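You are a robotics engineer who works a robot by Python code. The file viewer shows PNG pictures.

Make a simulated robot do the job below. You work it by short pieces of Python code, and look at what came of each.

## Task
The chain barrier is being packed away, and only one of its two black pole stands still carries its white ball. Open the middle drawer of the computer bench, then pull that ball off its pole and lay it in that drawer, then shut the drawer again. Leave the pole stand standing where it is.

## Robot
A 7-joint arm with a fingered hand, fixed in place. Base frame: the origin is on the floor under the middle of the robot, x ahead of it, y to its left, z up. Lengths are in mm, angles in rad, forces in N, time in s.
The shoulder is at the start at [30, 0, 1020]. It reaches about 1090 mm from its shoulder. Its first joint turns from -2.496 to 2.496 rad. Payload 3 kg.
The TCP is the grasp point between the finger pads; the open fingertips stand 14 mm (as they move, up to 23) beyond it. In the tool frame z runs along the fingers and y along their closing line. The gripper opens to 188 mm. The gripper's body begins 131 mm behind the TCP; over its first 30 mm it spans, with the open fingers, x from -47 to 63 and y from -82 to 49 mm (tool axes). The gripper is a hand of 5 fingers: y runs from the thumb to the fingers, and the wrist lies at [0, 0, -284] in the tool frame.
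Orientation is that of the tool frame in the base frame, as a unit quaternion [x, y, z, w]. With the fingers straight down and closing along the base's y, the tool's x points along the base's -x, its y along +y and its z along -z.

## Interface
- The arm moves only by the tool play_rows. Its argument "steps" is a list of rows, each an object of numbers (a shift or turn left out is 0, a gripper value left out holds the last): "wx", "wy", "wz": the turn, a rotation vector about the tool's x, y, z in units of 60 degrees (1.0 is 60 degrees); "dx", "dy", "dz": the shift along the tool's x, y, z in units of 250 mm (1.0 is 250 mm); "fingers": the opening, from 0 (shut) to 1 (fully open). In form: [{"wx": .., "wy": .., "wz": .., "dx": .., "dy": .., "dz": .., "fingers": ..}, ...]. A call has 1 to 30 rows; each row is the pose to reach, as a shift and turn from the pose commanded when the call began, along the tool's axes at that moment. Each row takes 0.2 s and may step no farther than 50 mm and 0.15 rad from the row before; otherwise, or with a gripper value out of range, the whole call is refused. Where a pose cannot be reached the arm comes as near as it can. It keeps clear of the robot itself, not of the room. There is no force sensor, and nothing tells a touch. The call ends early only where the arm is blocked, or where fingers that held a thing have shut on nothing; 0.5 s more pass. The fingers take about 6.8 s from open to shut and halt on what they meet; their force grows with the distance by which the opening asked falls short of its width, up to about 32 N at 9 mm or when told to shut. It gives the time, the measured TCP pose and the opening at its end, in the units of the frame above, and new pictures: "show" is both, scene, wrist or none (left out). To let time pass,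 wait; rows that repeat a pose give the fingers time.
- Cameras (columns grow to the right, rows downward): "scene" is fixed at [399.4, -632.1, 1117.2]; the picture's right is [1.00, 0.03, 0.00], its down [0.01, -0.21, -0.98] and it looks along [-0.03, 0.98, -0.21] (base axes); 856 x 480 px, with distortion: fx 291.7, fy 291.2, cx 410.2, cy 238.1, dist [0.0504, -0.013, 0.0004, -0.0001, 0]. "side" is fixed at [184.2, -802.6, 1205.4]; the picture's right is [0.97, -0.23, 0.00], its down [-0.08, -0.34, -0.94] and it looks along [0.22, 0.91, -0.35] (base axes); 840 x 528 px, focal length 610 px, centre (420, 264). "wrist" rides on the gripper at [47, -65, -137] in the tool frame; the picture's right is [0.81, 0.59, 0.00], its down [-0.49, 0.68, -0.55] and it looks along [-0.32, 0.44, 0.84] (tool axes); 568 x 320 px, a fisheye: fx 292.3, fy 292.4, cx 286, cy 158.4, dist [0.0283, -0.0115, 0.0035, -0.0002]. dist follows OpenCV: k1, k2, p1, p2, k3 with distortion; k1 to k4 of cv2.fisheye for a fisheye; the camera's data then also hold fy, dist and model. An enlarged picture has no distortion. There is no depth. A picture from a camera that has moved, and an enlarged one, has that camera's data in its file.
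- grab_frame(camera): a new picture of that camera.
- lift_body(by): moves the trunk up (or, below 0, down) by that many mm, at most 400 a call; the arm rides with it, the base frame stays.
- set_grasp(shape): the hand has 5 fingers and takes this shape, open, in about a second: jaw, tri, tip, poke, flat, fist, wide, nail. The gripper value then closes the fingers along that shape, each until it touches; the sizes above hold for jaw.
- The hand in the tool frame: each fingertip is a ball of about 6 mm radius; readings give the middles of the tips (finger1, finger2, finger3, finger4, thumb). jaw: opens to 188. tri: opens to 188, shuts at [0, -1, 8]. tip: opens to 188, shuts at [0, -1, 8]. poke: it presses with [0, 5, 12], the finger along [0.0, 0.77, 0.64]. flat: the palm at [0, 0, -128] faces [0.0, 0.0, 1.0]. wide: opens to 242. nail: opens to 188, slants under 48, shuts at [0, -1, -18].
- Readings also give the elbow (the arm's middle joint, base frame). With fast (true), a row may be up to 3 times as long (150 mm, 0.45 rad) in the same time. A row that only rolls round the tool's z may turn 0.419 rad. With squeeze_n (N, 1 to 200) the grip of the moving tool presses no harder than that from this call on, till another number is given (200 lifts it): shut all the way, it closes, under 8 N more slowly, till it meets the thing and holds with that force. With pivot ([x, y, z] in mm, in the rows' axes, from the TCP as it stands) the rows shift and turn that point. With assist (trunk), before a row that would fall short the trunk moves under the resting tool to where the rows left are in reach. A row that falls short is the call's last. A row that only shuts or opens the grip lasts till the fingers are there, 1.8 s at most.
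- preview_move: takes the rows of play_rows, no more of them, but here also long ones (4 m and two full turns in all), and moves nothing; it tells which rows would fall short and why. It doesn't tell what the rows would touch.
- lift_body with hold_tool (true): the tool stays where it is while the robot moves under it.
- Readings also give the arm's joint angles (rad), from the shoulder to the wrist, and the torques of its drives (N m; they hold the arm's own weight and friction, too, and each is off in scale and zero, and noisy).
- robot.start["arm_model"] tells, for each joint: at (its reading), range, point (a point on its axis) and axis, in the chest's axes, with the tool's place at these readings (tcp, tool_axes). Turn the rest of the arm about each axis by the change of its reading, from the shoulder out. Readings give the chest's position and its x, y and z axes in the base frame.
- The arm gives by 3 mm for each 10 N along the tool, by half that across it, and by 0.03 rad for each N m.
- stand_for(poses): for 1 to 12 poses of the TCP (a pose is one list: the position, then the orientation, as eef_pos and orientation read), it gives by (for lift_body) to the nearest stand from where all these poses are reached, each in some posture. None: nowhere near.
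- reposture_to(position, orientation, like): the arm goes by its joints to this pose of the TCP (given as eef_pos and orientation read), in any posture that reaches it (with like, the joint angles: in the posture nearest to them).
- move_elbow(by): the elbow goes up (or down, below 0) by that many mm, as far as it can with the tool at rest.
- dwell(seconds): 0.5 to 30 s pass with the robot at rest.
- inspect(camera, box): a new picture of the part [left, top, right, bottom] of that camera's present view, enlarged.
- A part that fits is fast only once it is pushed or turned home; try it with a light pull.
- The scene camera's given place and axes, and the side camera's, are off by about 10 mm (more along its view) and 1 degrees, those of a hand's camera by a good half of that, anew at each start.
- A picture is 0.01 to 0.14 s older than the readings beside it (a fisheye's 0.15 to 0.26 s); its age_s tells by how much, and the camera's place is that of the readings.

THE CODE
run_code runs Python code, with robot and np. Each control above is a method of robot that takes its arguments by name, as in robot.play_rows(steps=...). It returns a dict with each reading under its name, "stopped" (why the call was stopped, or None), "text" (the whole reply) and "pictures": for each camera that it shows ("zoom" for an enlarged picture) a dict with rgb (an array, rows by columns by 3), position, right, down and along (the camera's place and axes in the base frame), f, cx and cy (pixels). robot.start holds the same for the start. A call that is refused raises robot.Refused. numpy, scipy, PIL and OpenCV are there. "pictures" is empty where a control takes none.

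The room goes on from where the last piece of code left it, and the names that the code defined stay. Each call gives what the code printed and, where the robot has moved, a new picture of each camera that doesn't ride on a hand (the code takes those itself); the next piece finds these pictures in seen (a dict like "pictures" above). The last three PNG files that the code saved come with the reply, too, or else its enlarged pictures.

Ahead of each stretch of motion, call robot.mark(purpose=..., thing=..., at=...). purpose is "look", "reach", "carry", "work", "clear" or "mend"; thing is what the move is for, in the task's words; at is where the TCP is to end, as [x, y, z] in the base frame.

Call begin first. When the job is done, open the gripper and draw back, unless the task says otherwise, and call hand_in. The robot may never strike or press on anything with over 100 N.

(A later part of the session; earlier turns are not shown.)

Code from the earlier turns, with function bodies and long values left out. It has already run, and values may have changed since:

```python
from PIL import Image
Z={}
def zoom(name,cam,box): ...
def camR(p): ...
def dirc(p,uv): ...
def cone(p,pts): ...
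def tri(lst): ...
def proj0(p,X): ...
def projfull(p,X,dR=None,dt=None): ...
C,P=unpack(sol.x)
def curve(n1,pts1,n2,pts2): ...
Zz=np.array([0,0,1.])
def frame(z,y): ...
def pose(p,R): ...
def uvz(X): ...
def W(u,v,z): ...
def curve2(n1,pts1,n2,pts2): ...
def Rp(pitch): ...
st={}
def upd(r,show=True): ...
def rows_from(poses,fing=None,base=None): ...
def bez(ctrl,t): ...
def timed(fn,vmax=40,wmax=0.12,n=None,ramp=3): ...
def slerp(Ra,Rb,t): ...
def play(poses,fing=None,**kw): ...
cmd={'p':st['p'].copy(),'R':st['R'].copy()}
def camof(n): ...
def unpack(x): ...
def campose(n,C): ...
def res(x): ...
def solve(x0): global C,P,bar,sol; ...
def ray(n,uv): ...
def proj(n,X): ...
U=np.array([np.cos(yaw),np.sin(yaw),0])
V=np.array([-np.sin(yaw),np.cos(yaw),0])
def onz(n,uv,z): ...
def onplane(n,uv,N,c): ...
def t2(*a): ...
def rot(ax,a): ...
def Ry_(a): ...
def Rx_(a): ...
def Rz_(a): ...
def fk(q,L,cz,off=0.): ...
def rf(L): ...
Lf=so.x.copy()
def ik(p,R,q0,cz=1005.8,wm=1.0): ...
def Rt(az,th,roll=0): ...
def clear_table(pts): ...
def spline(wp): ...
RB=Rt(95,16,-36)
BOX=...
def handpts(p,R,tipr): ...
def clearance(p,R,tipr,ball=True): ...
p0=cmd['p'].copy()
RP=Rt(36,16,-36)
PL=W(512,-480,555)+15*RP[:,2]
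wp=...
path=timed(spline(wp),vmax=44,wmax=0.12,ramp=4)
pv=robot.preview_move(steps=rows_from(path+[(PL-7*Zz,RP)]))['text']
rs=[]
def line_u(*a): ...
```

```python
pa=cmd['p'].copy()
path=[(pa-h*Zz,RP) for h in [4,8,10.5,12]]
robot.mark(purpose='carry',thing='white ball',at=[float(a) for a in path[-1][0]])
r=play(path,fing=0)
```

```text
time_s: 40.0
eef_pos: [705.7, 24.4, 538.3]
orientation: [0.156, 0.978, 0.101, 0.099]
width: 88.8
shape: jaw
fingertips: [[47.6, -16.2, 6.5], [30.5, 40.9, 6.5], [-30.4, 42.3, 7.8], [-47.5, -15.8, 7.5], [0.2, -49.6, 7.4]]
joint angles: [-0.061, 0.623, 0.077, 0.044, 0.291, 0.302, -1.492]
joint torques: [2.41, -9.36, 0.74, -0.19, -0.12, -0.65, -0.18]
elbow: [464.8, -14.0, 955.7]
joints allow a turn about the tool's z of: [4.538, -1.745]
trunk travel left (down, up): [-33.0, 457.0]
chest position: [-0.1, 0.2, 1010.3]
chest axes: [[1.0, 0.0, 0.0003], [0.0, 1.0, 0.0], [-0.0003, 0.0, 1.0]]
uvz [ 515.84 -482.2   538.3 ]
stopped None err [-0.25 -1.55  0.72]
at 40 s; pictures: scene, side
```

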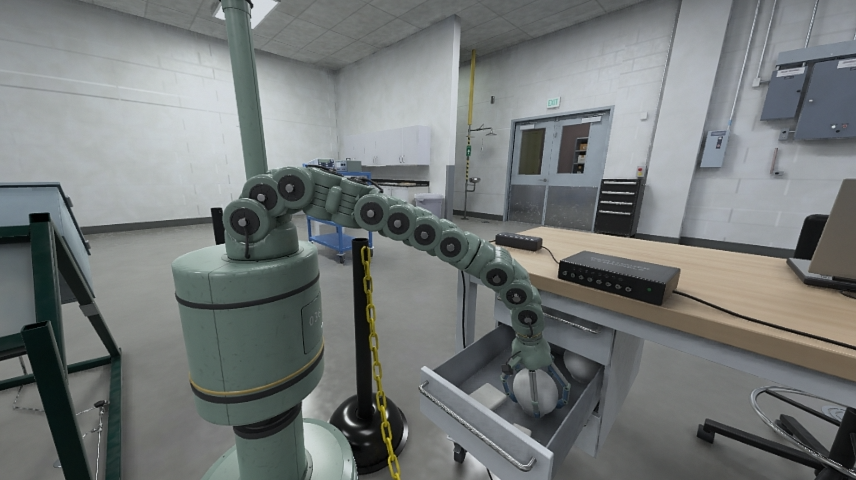

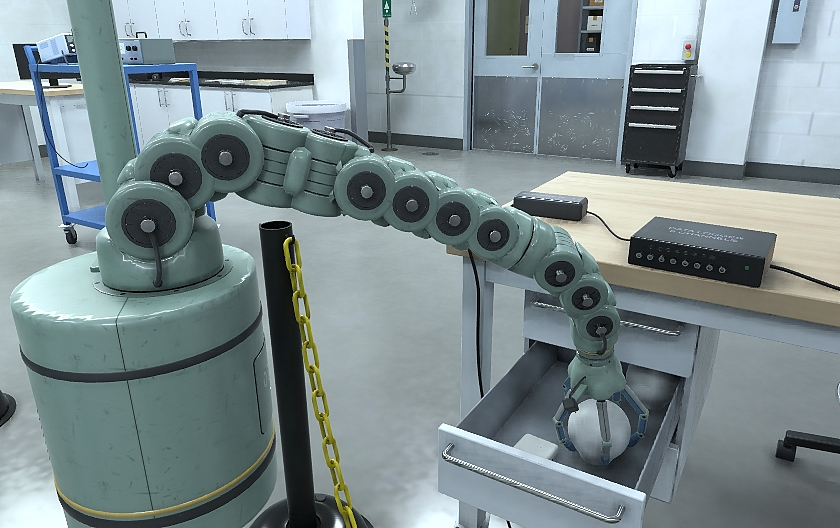

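```python
pa=cmd['p'].copy()
RC=Rp(35)
def tcp_for(ufront): return W(ufront-6,-440,602)-32*RC[:,1]-7*RC[:,2]
C0=tcp_for(289);C1=tcp_for(637.5)
print(uvz(C0),uvz(C1))
BOX['h2']=([251,-580,587],[263,-300,600])
wp=[(pa,RP),(pa-45*RP[:,2],RP),(pa-100*RP[:,2],RP),(W(410,-462,695),Rt(39,24,-27)),(W(290,-447,705),Rt(43,40,-12)),(W(210,-441,660),Rt(45,52,-2)),(C0-45*RC[:,2]+3*Zz,RC),(C0-10*RC[:,2],RC)]
path=timed(spline(wp),vmax=32,wmax=0.11,ramp=3)
n=len(path)
fing=[0.67,0.69,0.70,0.70,0.70]+list(np.linspace(0.70,0.40,n-7)[1:])+[0.40]*3
ballc=pa-15*RP[:,2]
q=np.array(st['r']['joint angles'])
for (p,R),f in zip(path,fing):
    q,e=ik(p,R,q);X,rr=handpts(p,R,103*f-1.5)
    print(uvz(p).round(),round(f,2),q,round(e,1),clearance(p,R,103*f-1.5,False),int((np.linalg.norm(X-ballc,axis=1)-rr).min()-53.7))
push=[(C0,RC),((C0+C1)/2,RC),(C1+8*U,RC)]
pv=robot.preview_move(steps=rows_from(path+push))['text'];print(n,len(fing),pv)
```

```text
[ 258.91 -440.    579.8 ] [ 607.41 -440.    579.8 ]
[ 513. -480.  547.] 0.67 [ 0.04  0.59  0.01  0.08  0.24  0.28 -1.46] 0.0 [('bank', 9), ('wr', 10), ('chg', 15)] 5
[ 508. -479.  567.] 0.69 [ 0.07  0.56 -0.    0.12  0.25  0.26 -1.47] 0.0 [('wr', 9), ('chg', 22), ('bank', 23)] 6
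[ 500. -478.  596.] 0.7 [ 0.09  0.52 -0.01  0.16  0.26  0.25 -1.49] 0.0 [('wr', 14), ('chg', 43), ('h1', 44)] 16
[ 492. -477.  625.] 0.7 [ 0.12  0.49 -0.03  0.19  0.27  0.25 -1.5 ] 0.0 [('wr', 28), ('h1', 36), ('apron', 38)] 34
[ 478. -474.  652.] 0.7 [ 0.16  0.45 -0.05  0.23  0.33  0.23 -1.55] 0.0 [('apron', 36), ('h1', 41), ('wr', 45)] 55
[ 456. -470.  672.] 0.67 [ 0.15  0.41 -0.    0.28  0.42  0.2  -1.69] 0.0 [('apron', 53), ('top', 60), ('h1', 61)] 72
[ 430. -466.  687.] 0.65 [ 0.02  0.37  0.17  0.32  0.35  0.17 -1.82] 0.0 [('fr', 63), ('apron', 78), ('wr', 80)] 90
[ 402. -461.  698.] 0.62 [-0.01  0.35  0.29  0.36  0.29  0.15 -1.92] 0.0 [('fr', 53), ('wr', 92), ('h2', 98)] 109
[ 373. -456.  705.] 0.59 [ 0.05  0.33  0.36  0.39  0.31  0.13 -2.07] 0.0 [('fr', 45), ('h2', 85), ('wr', 101)] 131
[ 343. -452.  708.] 0.56 [ 0.15  0.32  0.4   0.42  0.38  0.13 -2.24] 0.0 [('fr', 44), ('h2', 72), ('wr', 107)] 152
[ 313. -449.  707.] 0.54 [ 0.26  0.32  0.43  0.43  0.46  0.14 -2.42] 0.0 [('fr', 43), ('h2', 61), ('wr', 109)] 174
[ 283. -446.  704.] 0.51 [ 0.37  0.33  0.44  0.43  0.53  0.17 -2.56] 0.0 [('fr', 50), ('h2', 56), ('wr', 113)] 196
[ 253. -444.  697.] 0.48 [ 0.48  0.35  0.43  0.43  0.58  0.21 -2.65] 0.0 [('h2', 54), ('fr', 63), ('wr', 121)] 217
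[ 226. -442.  684.] 0.45 [ 0.56  0.39  0.41  0.41  0.64  0.26 -2.73] 0.0 [('h2', 57), ('fr', 72), ('wr', 132)] 235
[ 210. -441.  660.] 0.43 [ 0.61  0.43  0.39  0.38  0.73  0.31 -2.8 ] 0.0 [('h2', 52), ('fr', 71), ('wr', 137)] 241
[ 211. -440.  630.] 0.4 [ 0.6   0.48  0.37  0.36  0.85  0.34 -2.85] 0.0 [('h2', 34), ('fr', 51), ('wr', 135)] 230
[ 226. -440.  604.] 0.4 [ 0.57  0.52  0.34  0.34  0.97  0.36 -2.89] 0.0 [('h2', 15), ('fr', 28), ('chg', 123)] 208
[ 242. -440.  591.] 0.4 [ 0.53  0.53  0.33  0.33  1.04  0.36 -2.91] 0.0 [('h2', 4), ('fr', 11), ('chg', 103)] 190
[ 251. -440.  586.] 0.4 [ 0.51  0.54  0.33  0.33  1.07  0.36 -2.91] 0.0 [('fr', 3), ('h2', 5), ('chg', 93)] 180
19 19 every row is in reach
fingertips at the last pose, as now bent (base frame): [[711.0, 154.0, 562.0], [747.0, 165.0, 610.0], [790.0, 122.0, 610.0], [779.0, 86.0, 562.0], [731.0, 106.0, 534.0]]
at 40 s; pictures: scene, side
```

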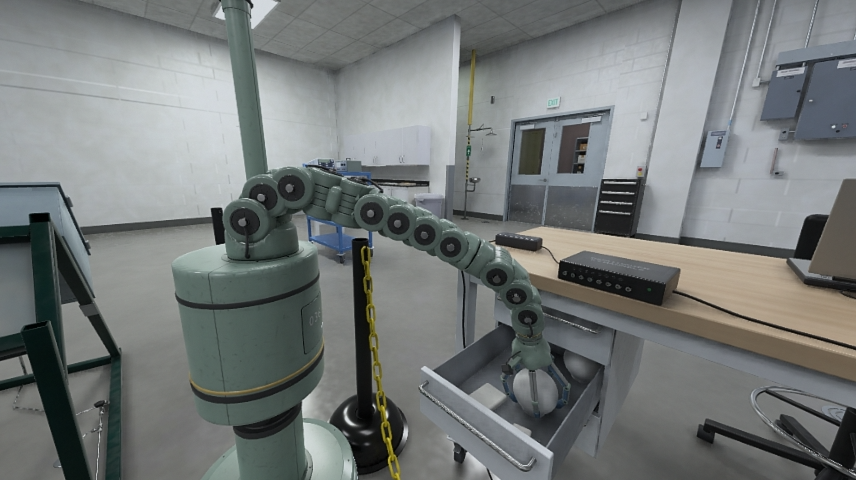

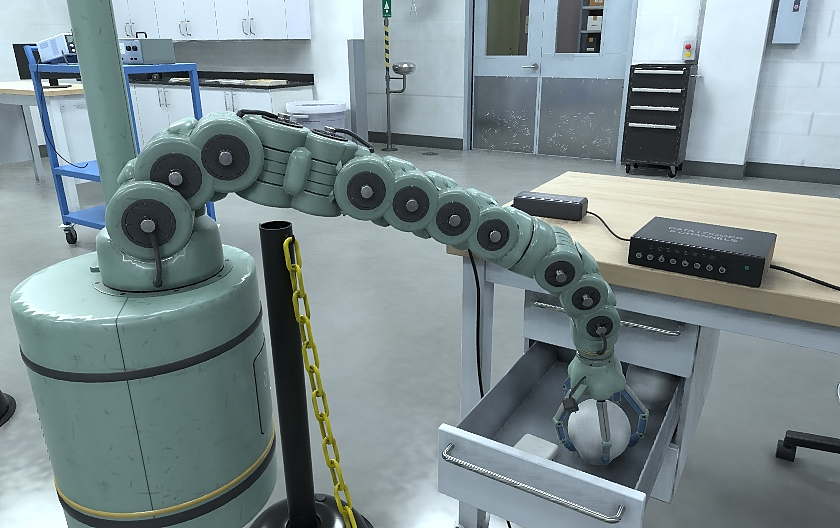

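```python
robot.mark(purpose='clear',thing='white ball',at=[float(a) for a in pa])
r=play([(pa,RP)],fing=0.66)
if r['width']>115:
    robot.mark(purpose='reach',thing='middle drawer',at=[float(a) for a in path[-1][0]])
    r=play(path,fing=fing,show='wrist')
    Z['w10']=r['pictures']['wrist'];S10=r
    Image.fromarray(r['pictures']['wrist']['rgb']).resize((1136,640),Image.LANCZOS).save('w10.png')
    zoom('sc_10','scene',[410,310,620,480])
    zoom('sd_10','side',[425,325,720,528])
```

```text
time_s: 42.2
eef_pos: [704.4, 23.3, 536.7]
orientation: [0.155, 0.978, 0.098, 0.099]
width: 119.3
shape: jaw
fingertips: [[64.9, -20.7, 6.9], [40.4, 55.1, 8.2], [-40.3, 54.6, 7.9], [-64.0, -19.9, 8.5], [0.6, -67.7, 7.3]]
joint angles: [-0.063, 0.627, 0.079, 0.04, 0.288, 0.304, -1.489]
joint torques: [2.4, -16.16, -0.01, -4.49, 0.35, -0.44, -0.31]
elbow: [460.6, -15.1, 955.1]
joints allow a turn about the tool's z of: [4.538, -1.745]
trunk travel left (down, up): [-33.0, 457.0]
chest position: [0.2, 0.2, 1010.2]
chest axes: [[1.0, 0.0, 0.0], [0.0, 1.0, 0.0001], [0.0, -0.0001, 1.0]]
uvz [ 514.14 -482.06  536.7 ]
stopped None err [-1.94 -1.41 -0.88]
time_s: 46.5
eef_pos: [488.2, -135.9, 584.7]
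orientation: [0.338, 0.819, 0.428, 0.177]
width: 76.4
shape: jaw
fingertips: [[41.4, -14.2, 6.8], [26.7, 34.7, 6.6], [-25.5, 34.9, 6.9], [-43.0, -14.0, 7.1], [0.2, -43.5, 6.5]]
joint angles: [0.295, 0.559, 0.466, 0.291, 1.004, 0.4, -2.847]
joint torques: [2.45, -10.08, 0.93, -1.48, 0.28, 0.75, -0.34]
elbow: [273.5, -276.7, 965.9]
joints allow a turn about the tool's z of: [5.934, -0.175]
trunk travel left (down, up): [-33.0, 457.0]
chest position: [-0.3, -1.1, 1009.4]
chest axes: [[1.0, 0.0, 0.0], [0.0, 1.0, 0.0], [0.0, 0.0, 1.0]]
uvz [ 248.73 -441.52  584.7 ]
stopped None err [-1.99 -1.52 -0.84]
sc_10 {'position': array([ 399.4, -632.1, 1117.2]), 'right': array([1.  , 0.03, 0.  ]), 'down': array([ 0.01, -0.21, -0.98]), 'along': array([-0.03,  0.98, -0.21]), 'f': 845.1, 'cx': 131.3, 'cy': -203.7, 'age_s': 0.103, 'rgb': (479, 856, 3)}
sd_10 {'position': array([ 184.2, -802.6, 1205.4]), 'right': array([ 0.97, -0.23,  0.  ]), 'down': array([-0.08, -0.34, -0.94]), 'along': array([ 0.22,  0.91, -0.35]), 'f': 1586.8, 'cx': 23.3, 'cy': -158.7, 'age_s': 0.112, 'rgb': (528, 840, 3)}
at 46 s; pictures: scene, side, w10.png, sc_10.png, sd_10.png
```

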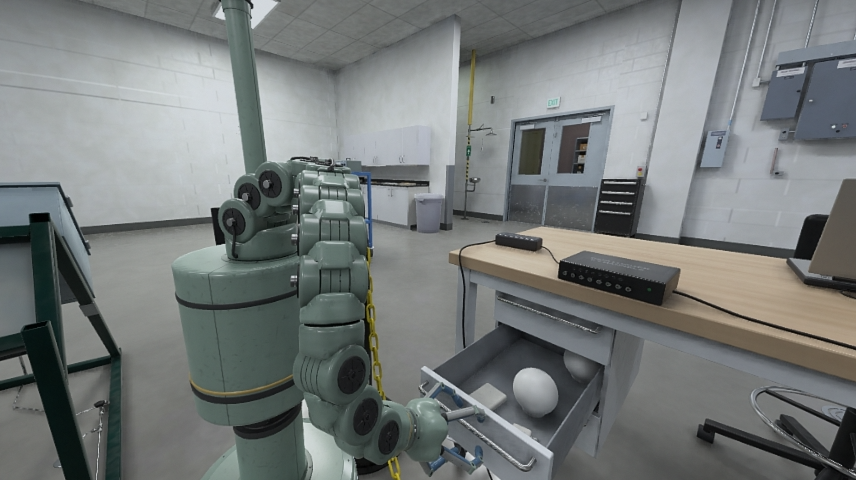

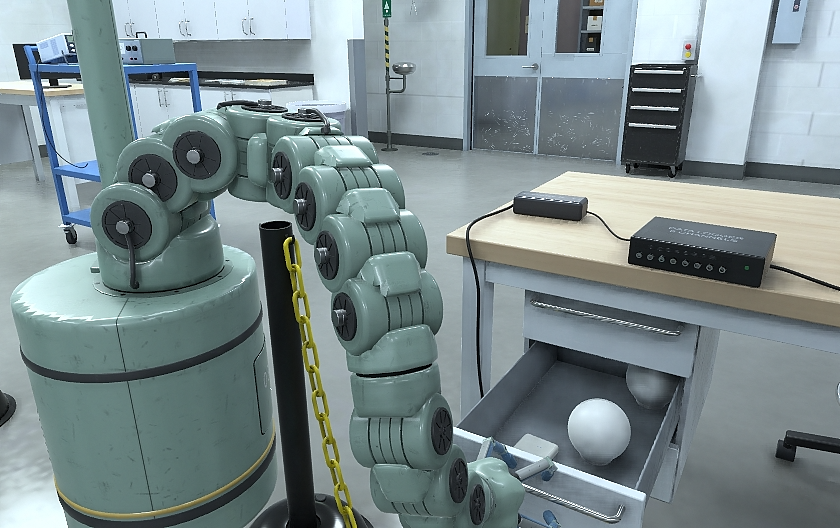

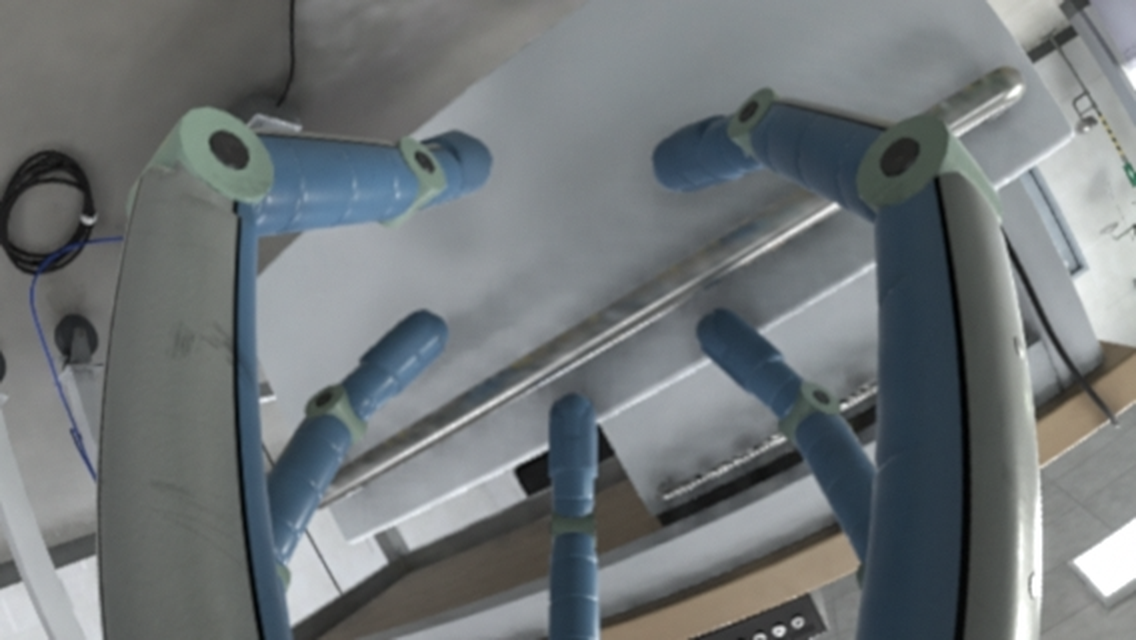

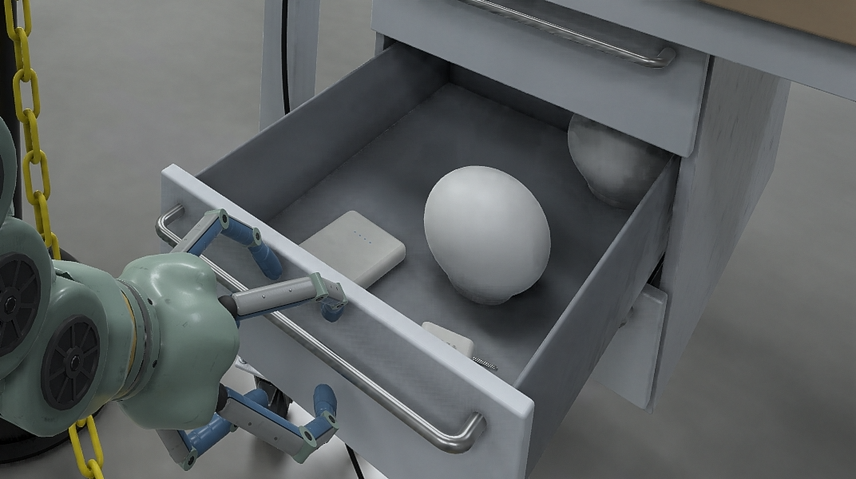

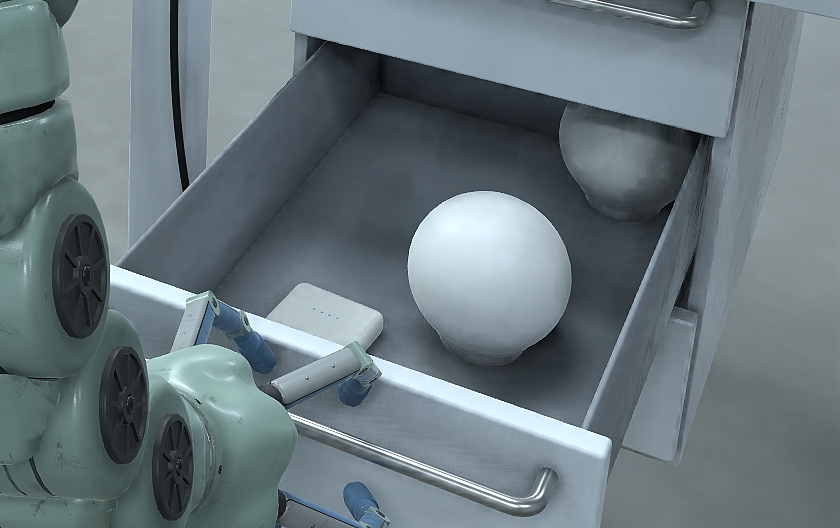

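```python
us=np.cumsum([7,10,14,18,22,24,24,24,24,24,24,24,24,22,20,17,13,10,7,4,2]).astype(float)
u0=uvz(cmd['p'])[0];us=u0+us*(608-u0)/us[-1]
zs=[581,578]+[577.5]*(len(us)-2)
path=[(W(u,-440,z),RC) for u,z in zip(us,zs)]
pv=robot.preview_move(steps=rows_from(path+[(path[-1][0]+8*U,RC)]))['text'];print(pv)
if pv.startswith('every row'):
    robot.mark(purpose='work',thing='middle drawer',at=[float(a) for a in path[-1][0]])
    r=play(path,show='wrist')
    Z['w11']=r['pictures']['wrist'];S11=r
    Image.fromarray(r['pictures']['wrist']['rgb']).resize((1136,640),Image.LANCZOS).save('w11.png')
    zoom('sd_11','side',[540,330,700,450])
    zoom('sc_11','scene',[560,320,680,470])
```

```text
every row is in reach
fingertips at the last pose, as now bent (base frame): [[716.0, 151.0, 562.0], [748.0, 160.0, 602.0], [784.0, 123.0, 602.0], [776.0, 92.0, 562.0], [734.0, 109.0, 537.0]]
time_s: 51.1
eef_pos: [740.2, 113.6, 577.7]
orientation: [0.339, 0.818, 0.429, 0.18]
width: 75.6
shape: jaw
fingertips: [[41.4, -14.2, 6.8], [24.0, 33.3, 6.8], [-24.2, 33.7, 6.6], [-43.0, -14.0, 7.1], [0.2, -43.5, 6.5]]
joint angles: [-0.035, 0.62, 0.134, 0.171, 1.66, 0.278, -2.368]
joint torques: [-2.63, -20.03, -7.0, -10.76, 1.55, 2.69, -0.19]
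elbow: [436.6, -55.8, 923.4]
joints allow a turn about the tool's z of: [5.236, -0.698]
trunk travel left (down, up): [-33.0, 457.0]
chest position: [-0.8, -1.4, 1009.4]
chest axes: [[1.0, 0.0, 0.0005], [0.0, 1.0, 0.0003], [-0.0005, -0.0003, 1.0]]
uvz [ 603.34 -443.6   577.7 ]
stopped None err [-4.66 -3.6   0.2 ]
sd_11 {'position': array([ 184.2, -802.6, 1205.4]), 'right': array([ 0.97, -0.23,  0.  ]), 'down': array([-0.08, -0.34, -0.94]), 'along': array([ 0.22,  0.91, -0.35]), 'f': 2684.3, 'cx': -460.0, 'cy': -290.4, 'age_s': 0.063, 'rgb': (528, 840, 3)}
sc_11 {'position': array([ 399.4, -632.1, 1117.2]), 'right': array([1.  , 0.03, 0.  ]), 'down': array([ 0.01, -0.21, -0.98]), 'along': array([-0.03,  0.98, -0.21]), 'f': 961.2, 'cx': -240.7, 'cy': -261.2, 'age_s': 0.12, 'rgb': (479, 856, 3)}
at 51 s; pictures: scene, side, w11.png, sd_11.png, sc_11.png
```

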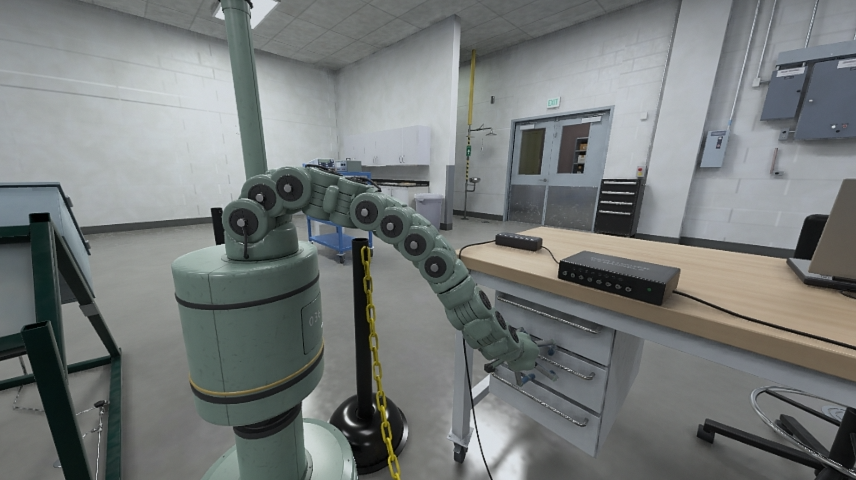

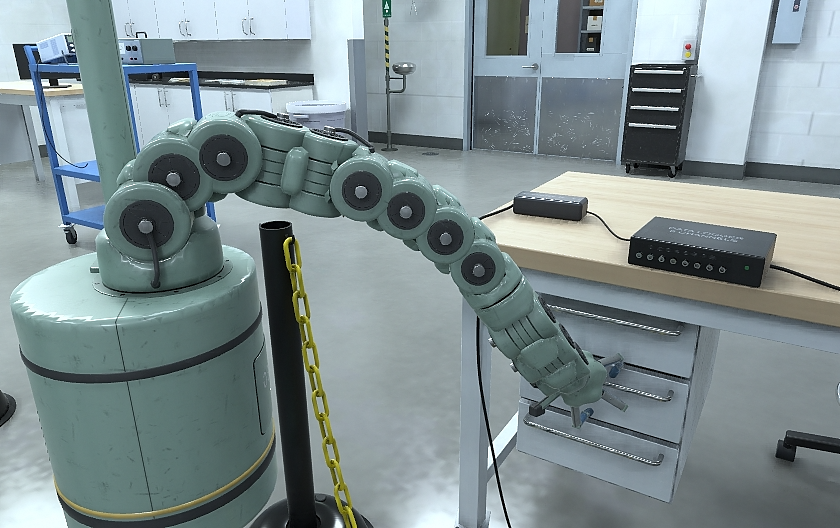

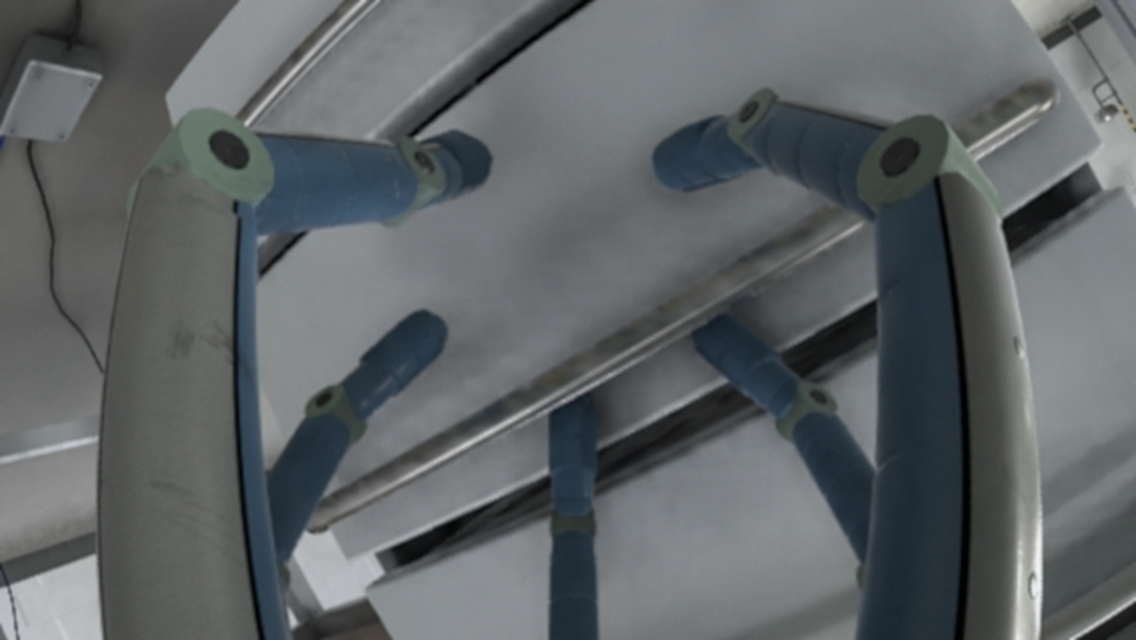

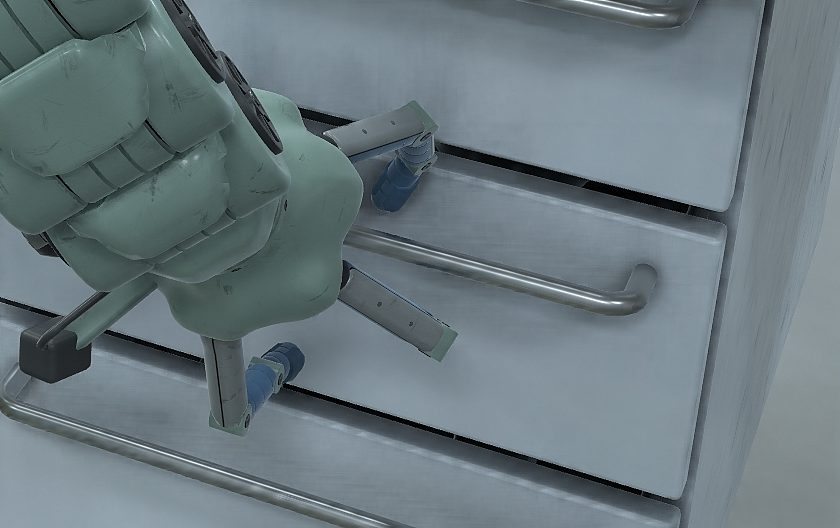

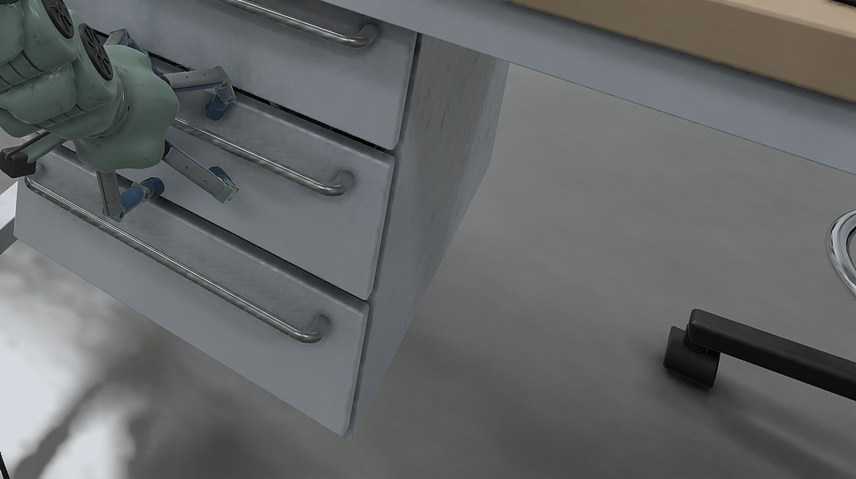

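```python
pa=cmd['p'].copy()
pe=W(400,-440,690)
path=timed(lambda t:(bez([pa,pa-110*RC[:,2],pe],t),RC),n=16,ramp=3)
fing=[0.4]+list(np.linspace(0.4,0.9,16)[1:])
pv=robot.preview_move(steps=rows_from(path))['text'];print(pv,[clearance(p,R,103*f,False)[0] for (p,R),f in zip(path,fing)])
robot.mark(purpose='clear',thing='middle drawer',at=[float(a) for a in pe])
r=play(path,fing=fing)
zoom('sd_12','side',[540,330,700,450])
zoom('sc_base1','scene',[310,380,430,480])
Image.fromarray(np.vstack([Z['sc_base0']['rgb'],Z['sc_base1']['rgb']])).save('basecmp.png')
```

```text
every row is in reach
fingertips at the last pose, as now bent (base frame): [[564.0, -2.0, 674.0], [595.0, 5.0, 713.0], [629.0, -29.0, 714.0], [623.0, -61.0, 674.0], [581.0, -43.0, 649.0]] [('d1', 9), ('d1', 11), ('d1', 19), ('d1', 31), ('d1', 44), ('fr', 45), ('fr', 37), ('fr', 33), ('fr', 33), ('fr', 38), ('fr', 33), ('fr', 21), ('fr', 13), ('fr', 4), ('fr', -3), ('fr', -5)]
time_s: 54.8
eef_pos: [595.7, -30.1, 688.8]
orientation: [0.338, 0.82, 0.427, 0.178]
width: 165.2
shape: jaw
fingertips: [[86.6, -28.6, 7.9], [52.6, 73.2, 8.8], [-52.7, 72.8, 8.4], [-85.2, -28.4, 8.0], [0.6, -91.3, 8.2]]
joint angles: [0.281, 0.426, 0.307, 0.394, 1.255, 0.281, -2.813]
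joint torques: [2.74, -12.41, -0.58, -1.7, 0.24, 0.58, -0.22]
elbow: [342.7, -219.7, 1065.3]
joints allow a turn about the tool's z of: [5.76, -0.349]
trunk travel left (down, up): [-33.0, 457.0]
chest position: [-0.3, -1.1, 1009.8]
chest axes: [[1.0, 0.0, 0.0], [0.0, 1.0, -0.0001], [0.0, 0.0001, 1.0]]
uvz [ 399.55 -442.86  688.8 ]
stopped None err [-0.45 -2.86 -1.2 ]
sd_12 {'position': array([ 184.2, -802.6, 1205.4]), 'right': array([ 0.97, -0.23,  0.  ]), 'down': array([-0.08, -0.34, -0.94]), 'along': array([ 0.22,  0.91, -0.35]), 'f': 2684.3, 'cx': -460.0, 'cy': -290.4, 'age_s': 0.111, 'rgb': (528, 840, 3)}
sc_base1 {'position': array([ 399.4, -632.1, 1117.2]), 'right': array([1.  , 0.03, 0.  ]), 'down': array([ 0.01, -0.21, -0.98]), 'along': array([-0.03,  0.98, -0.21]), 'f': 1458.7, 'cx': 625.4, 'cy': -699.4, 'age_s': 0.101, 'rgb': (479, 856, 3)}
at 55 s; pictures: scene, side, sd_12.png, sc_base1.png, basecmp.png
```

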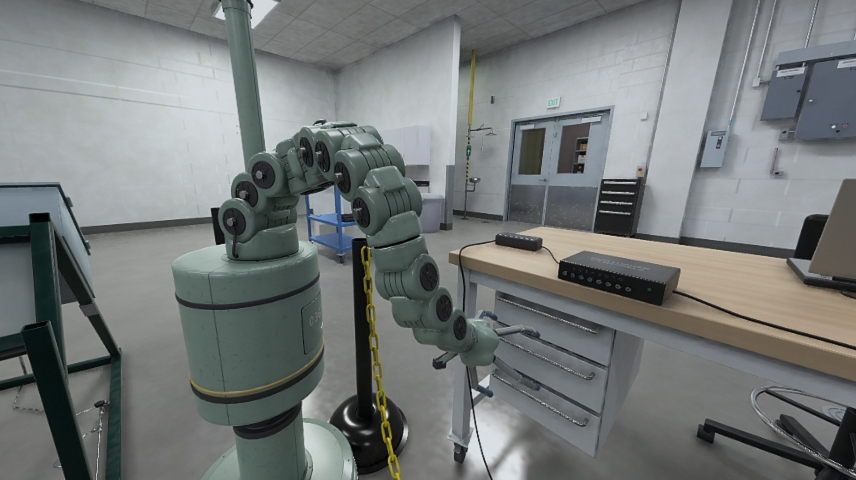

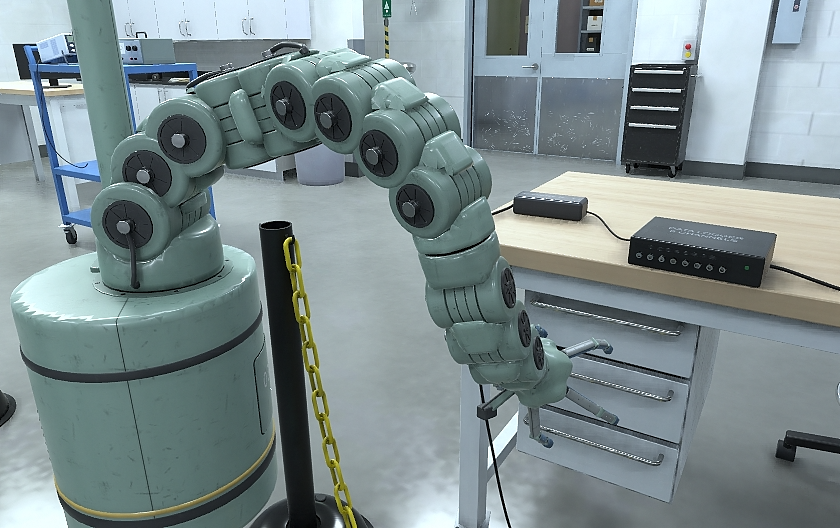

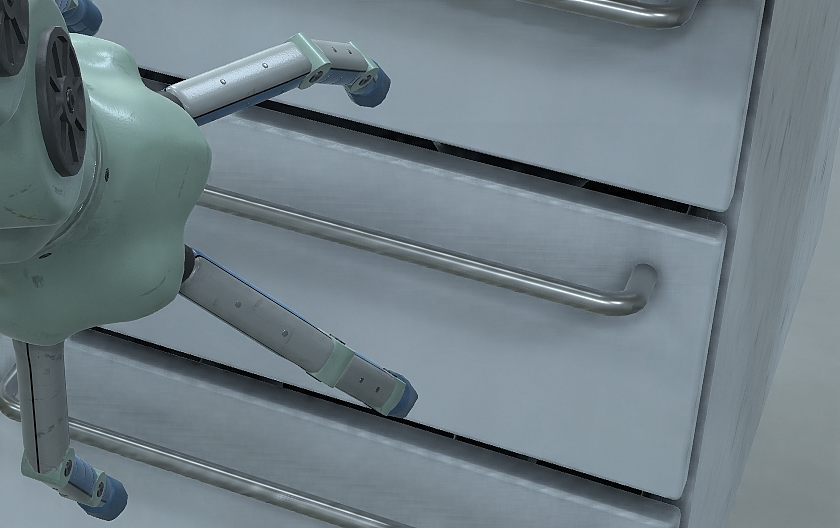

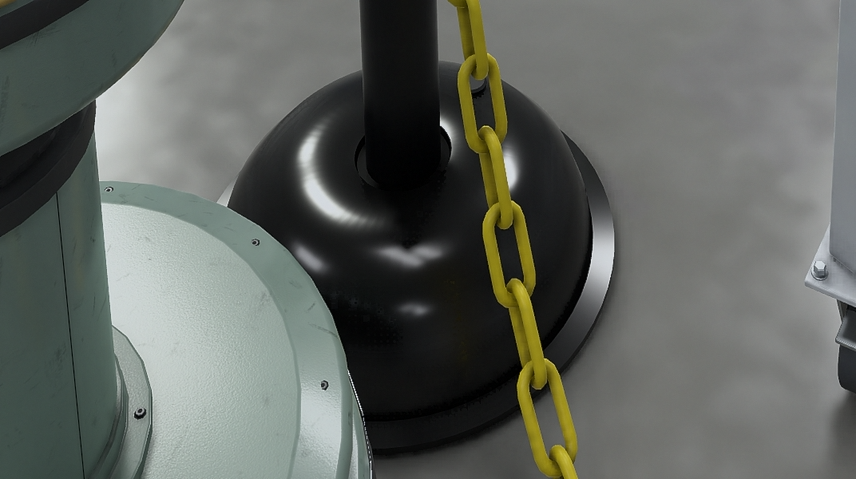

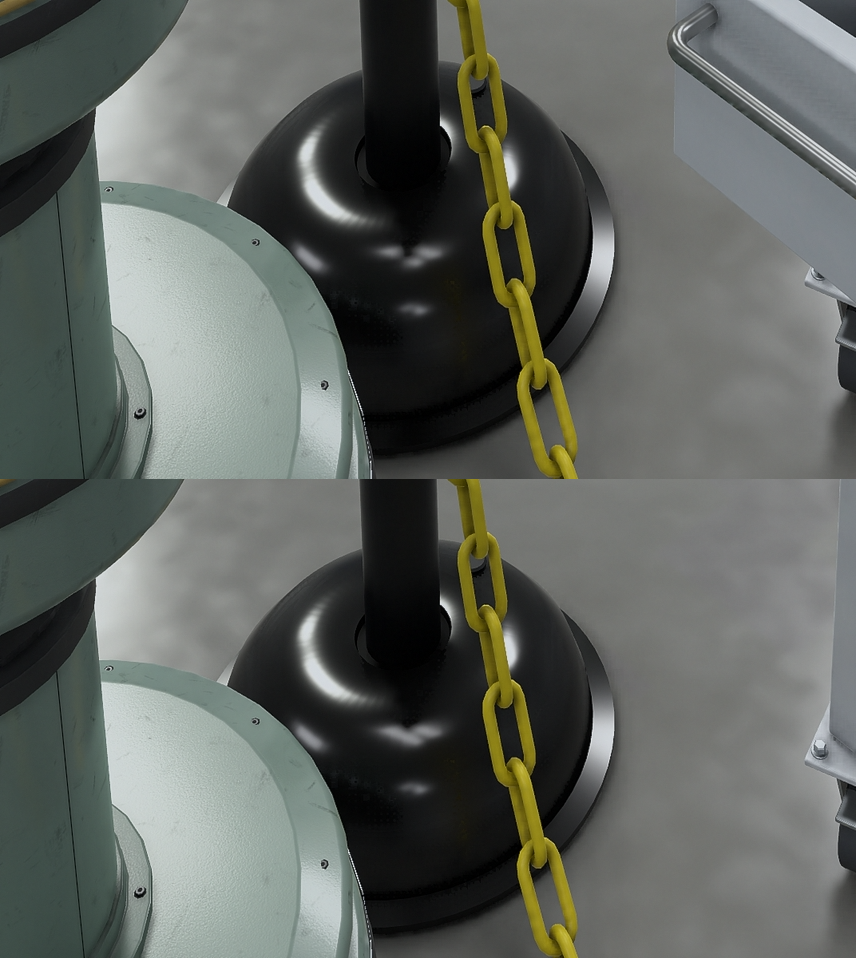

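Request:
hand_in()

```text
Handed in.
```

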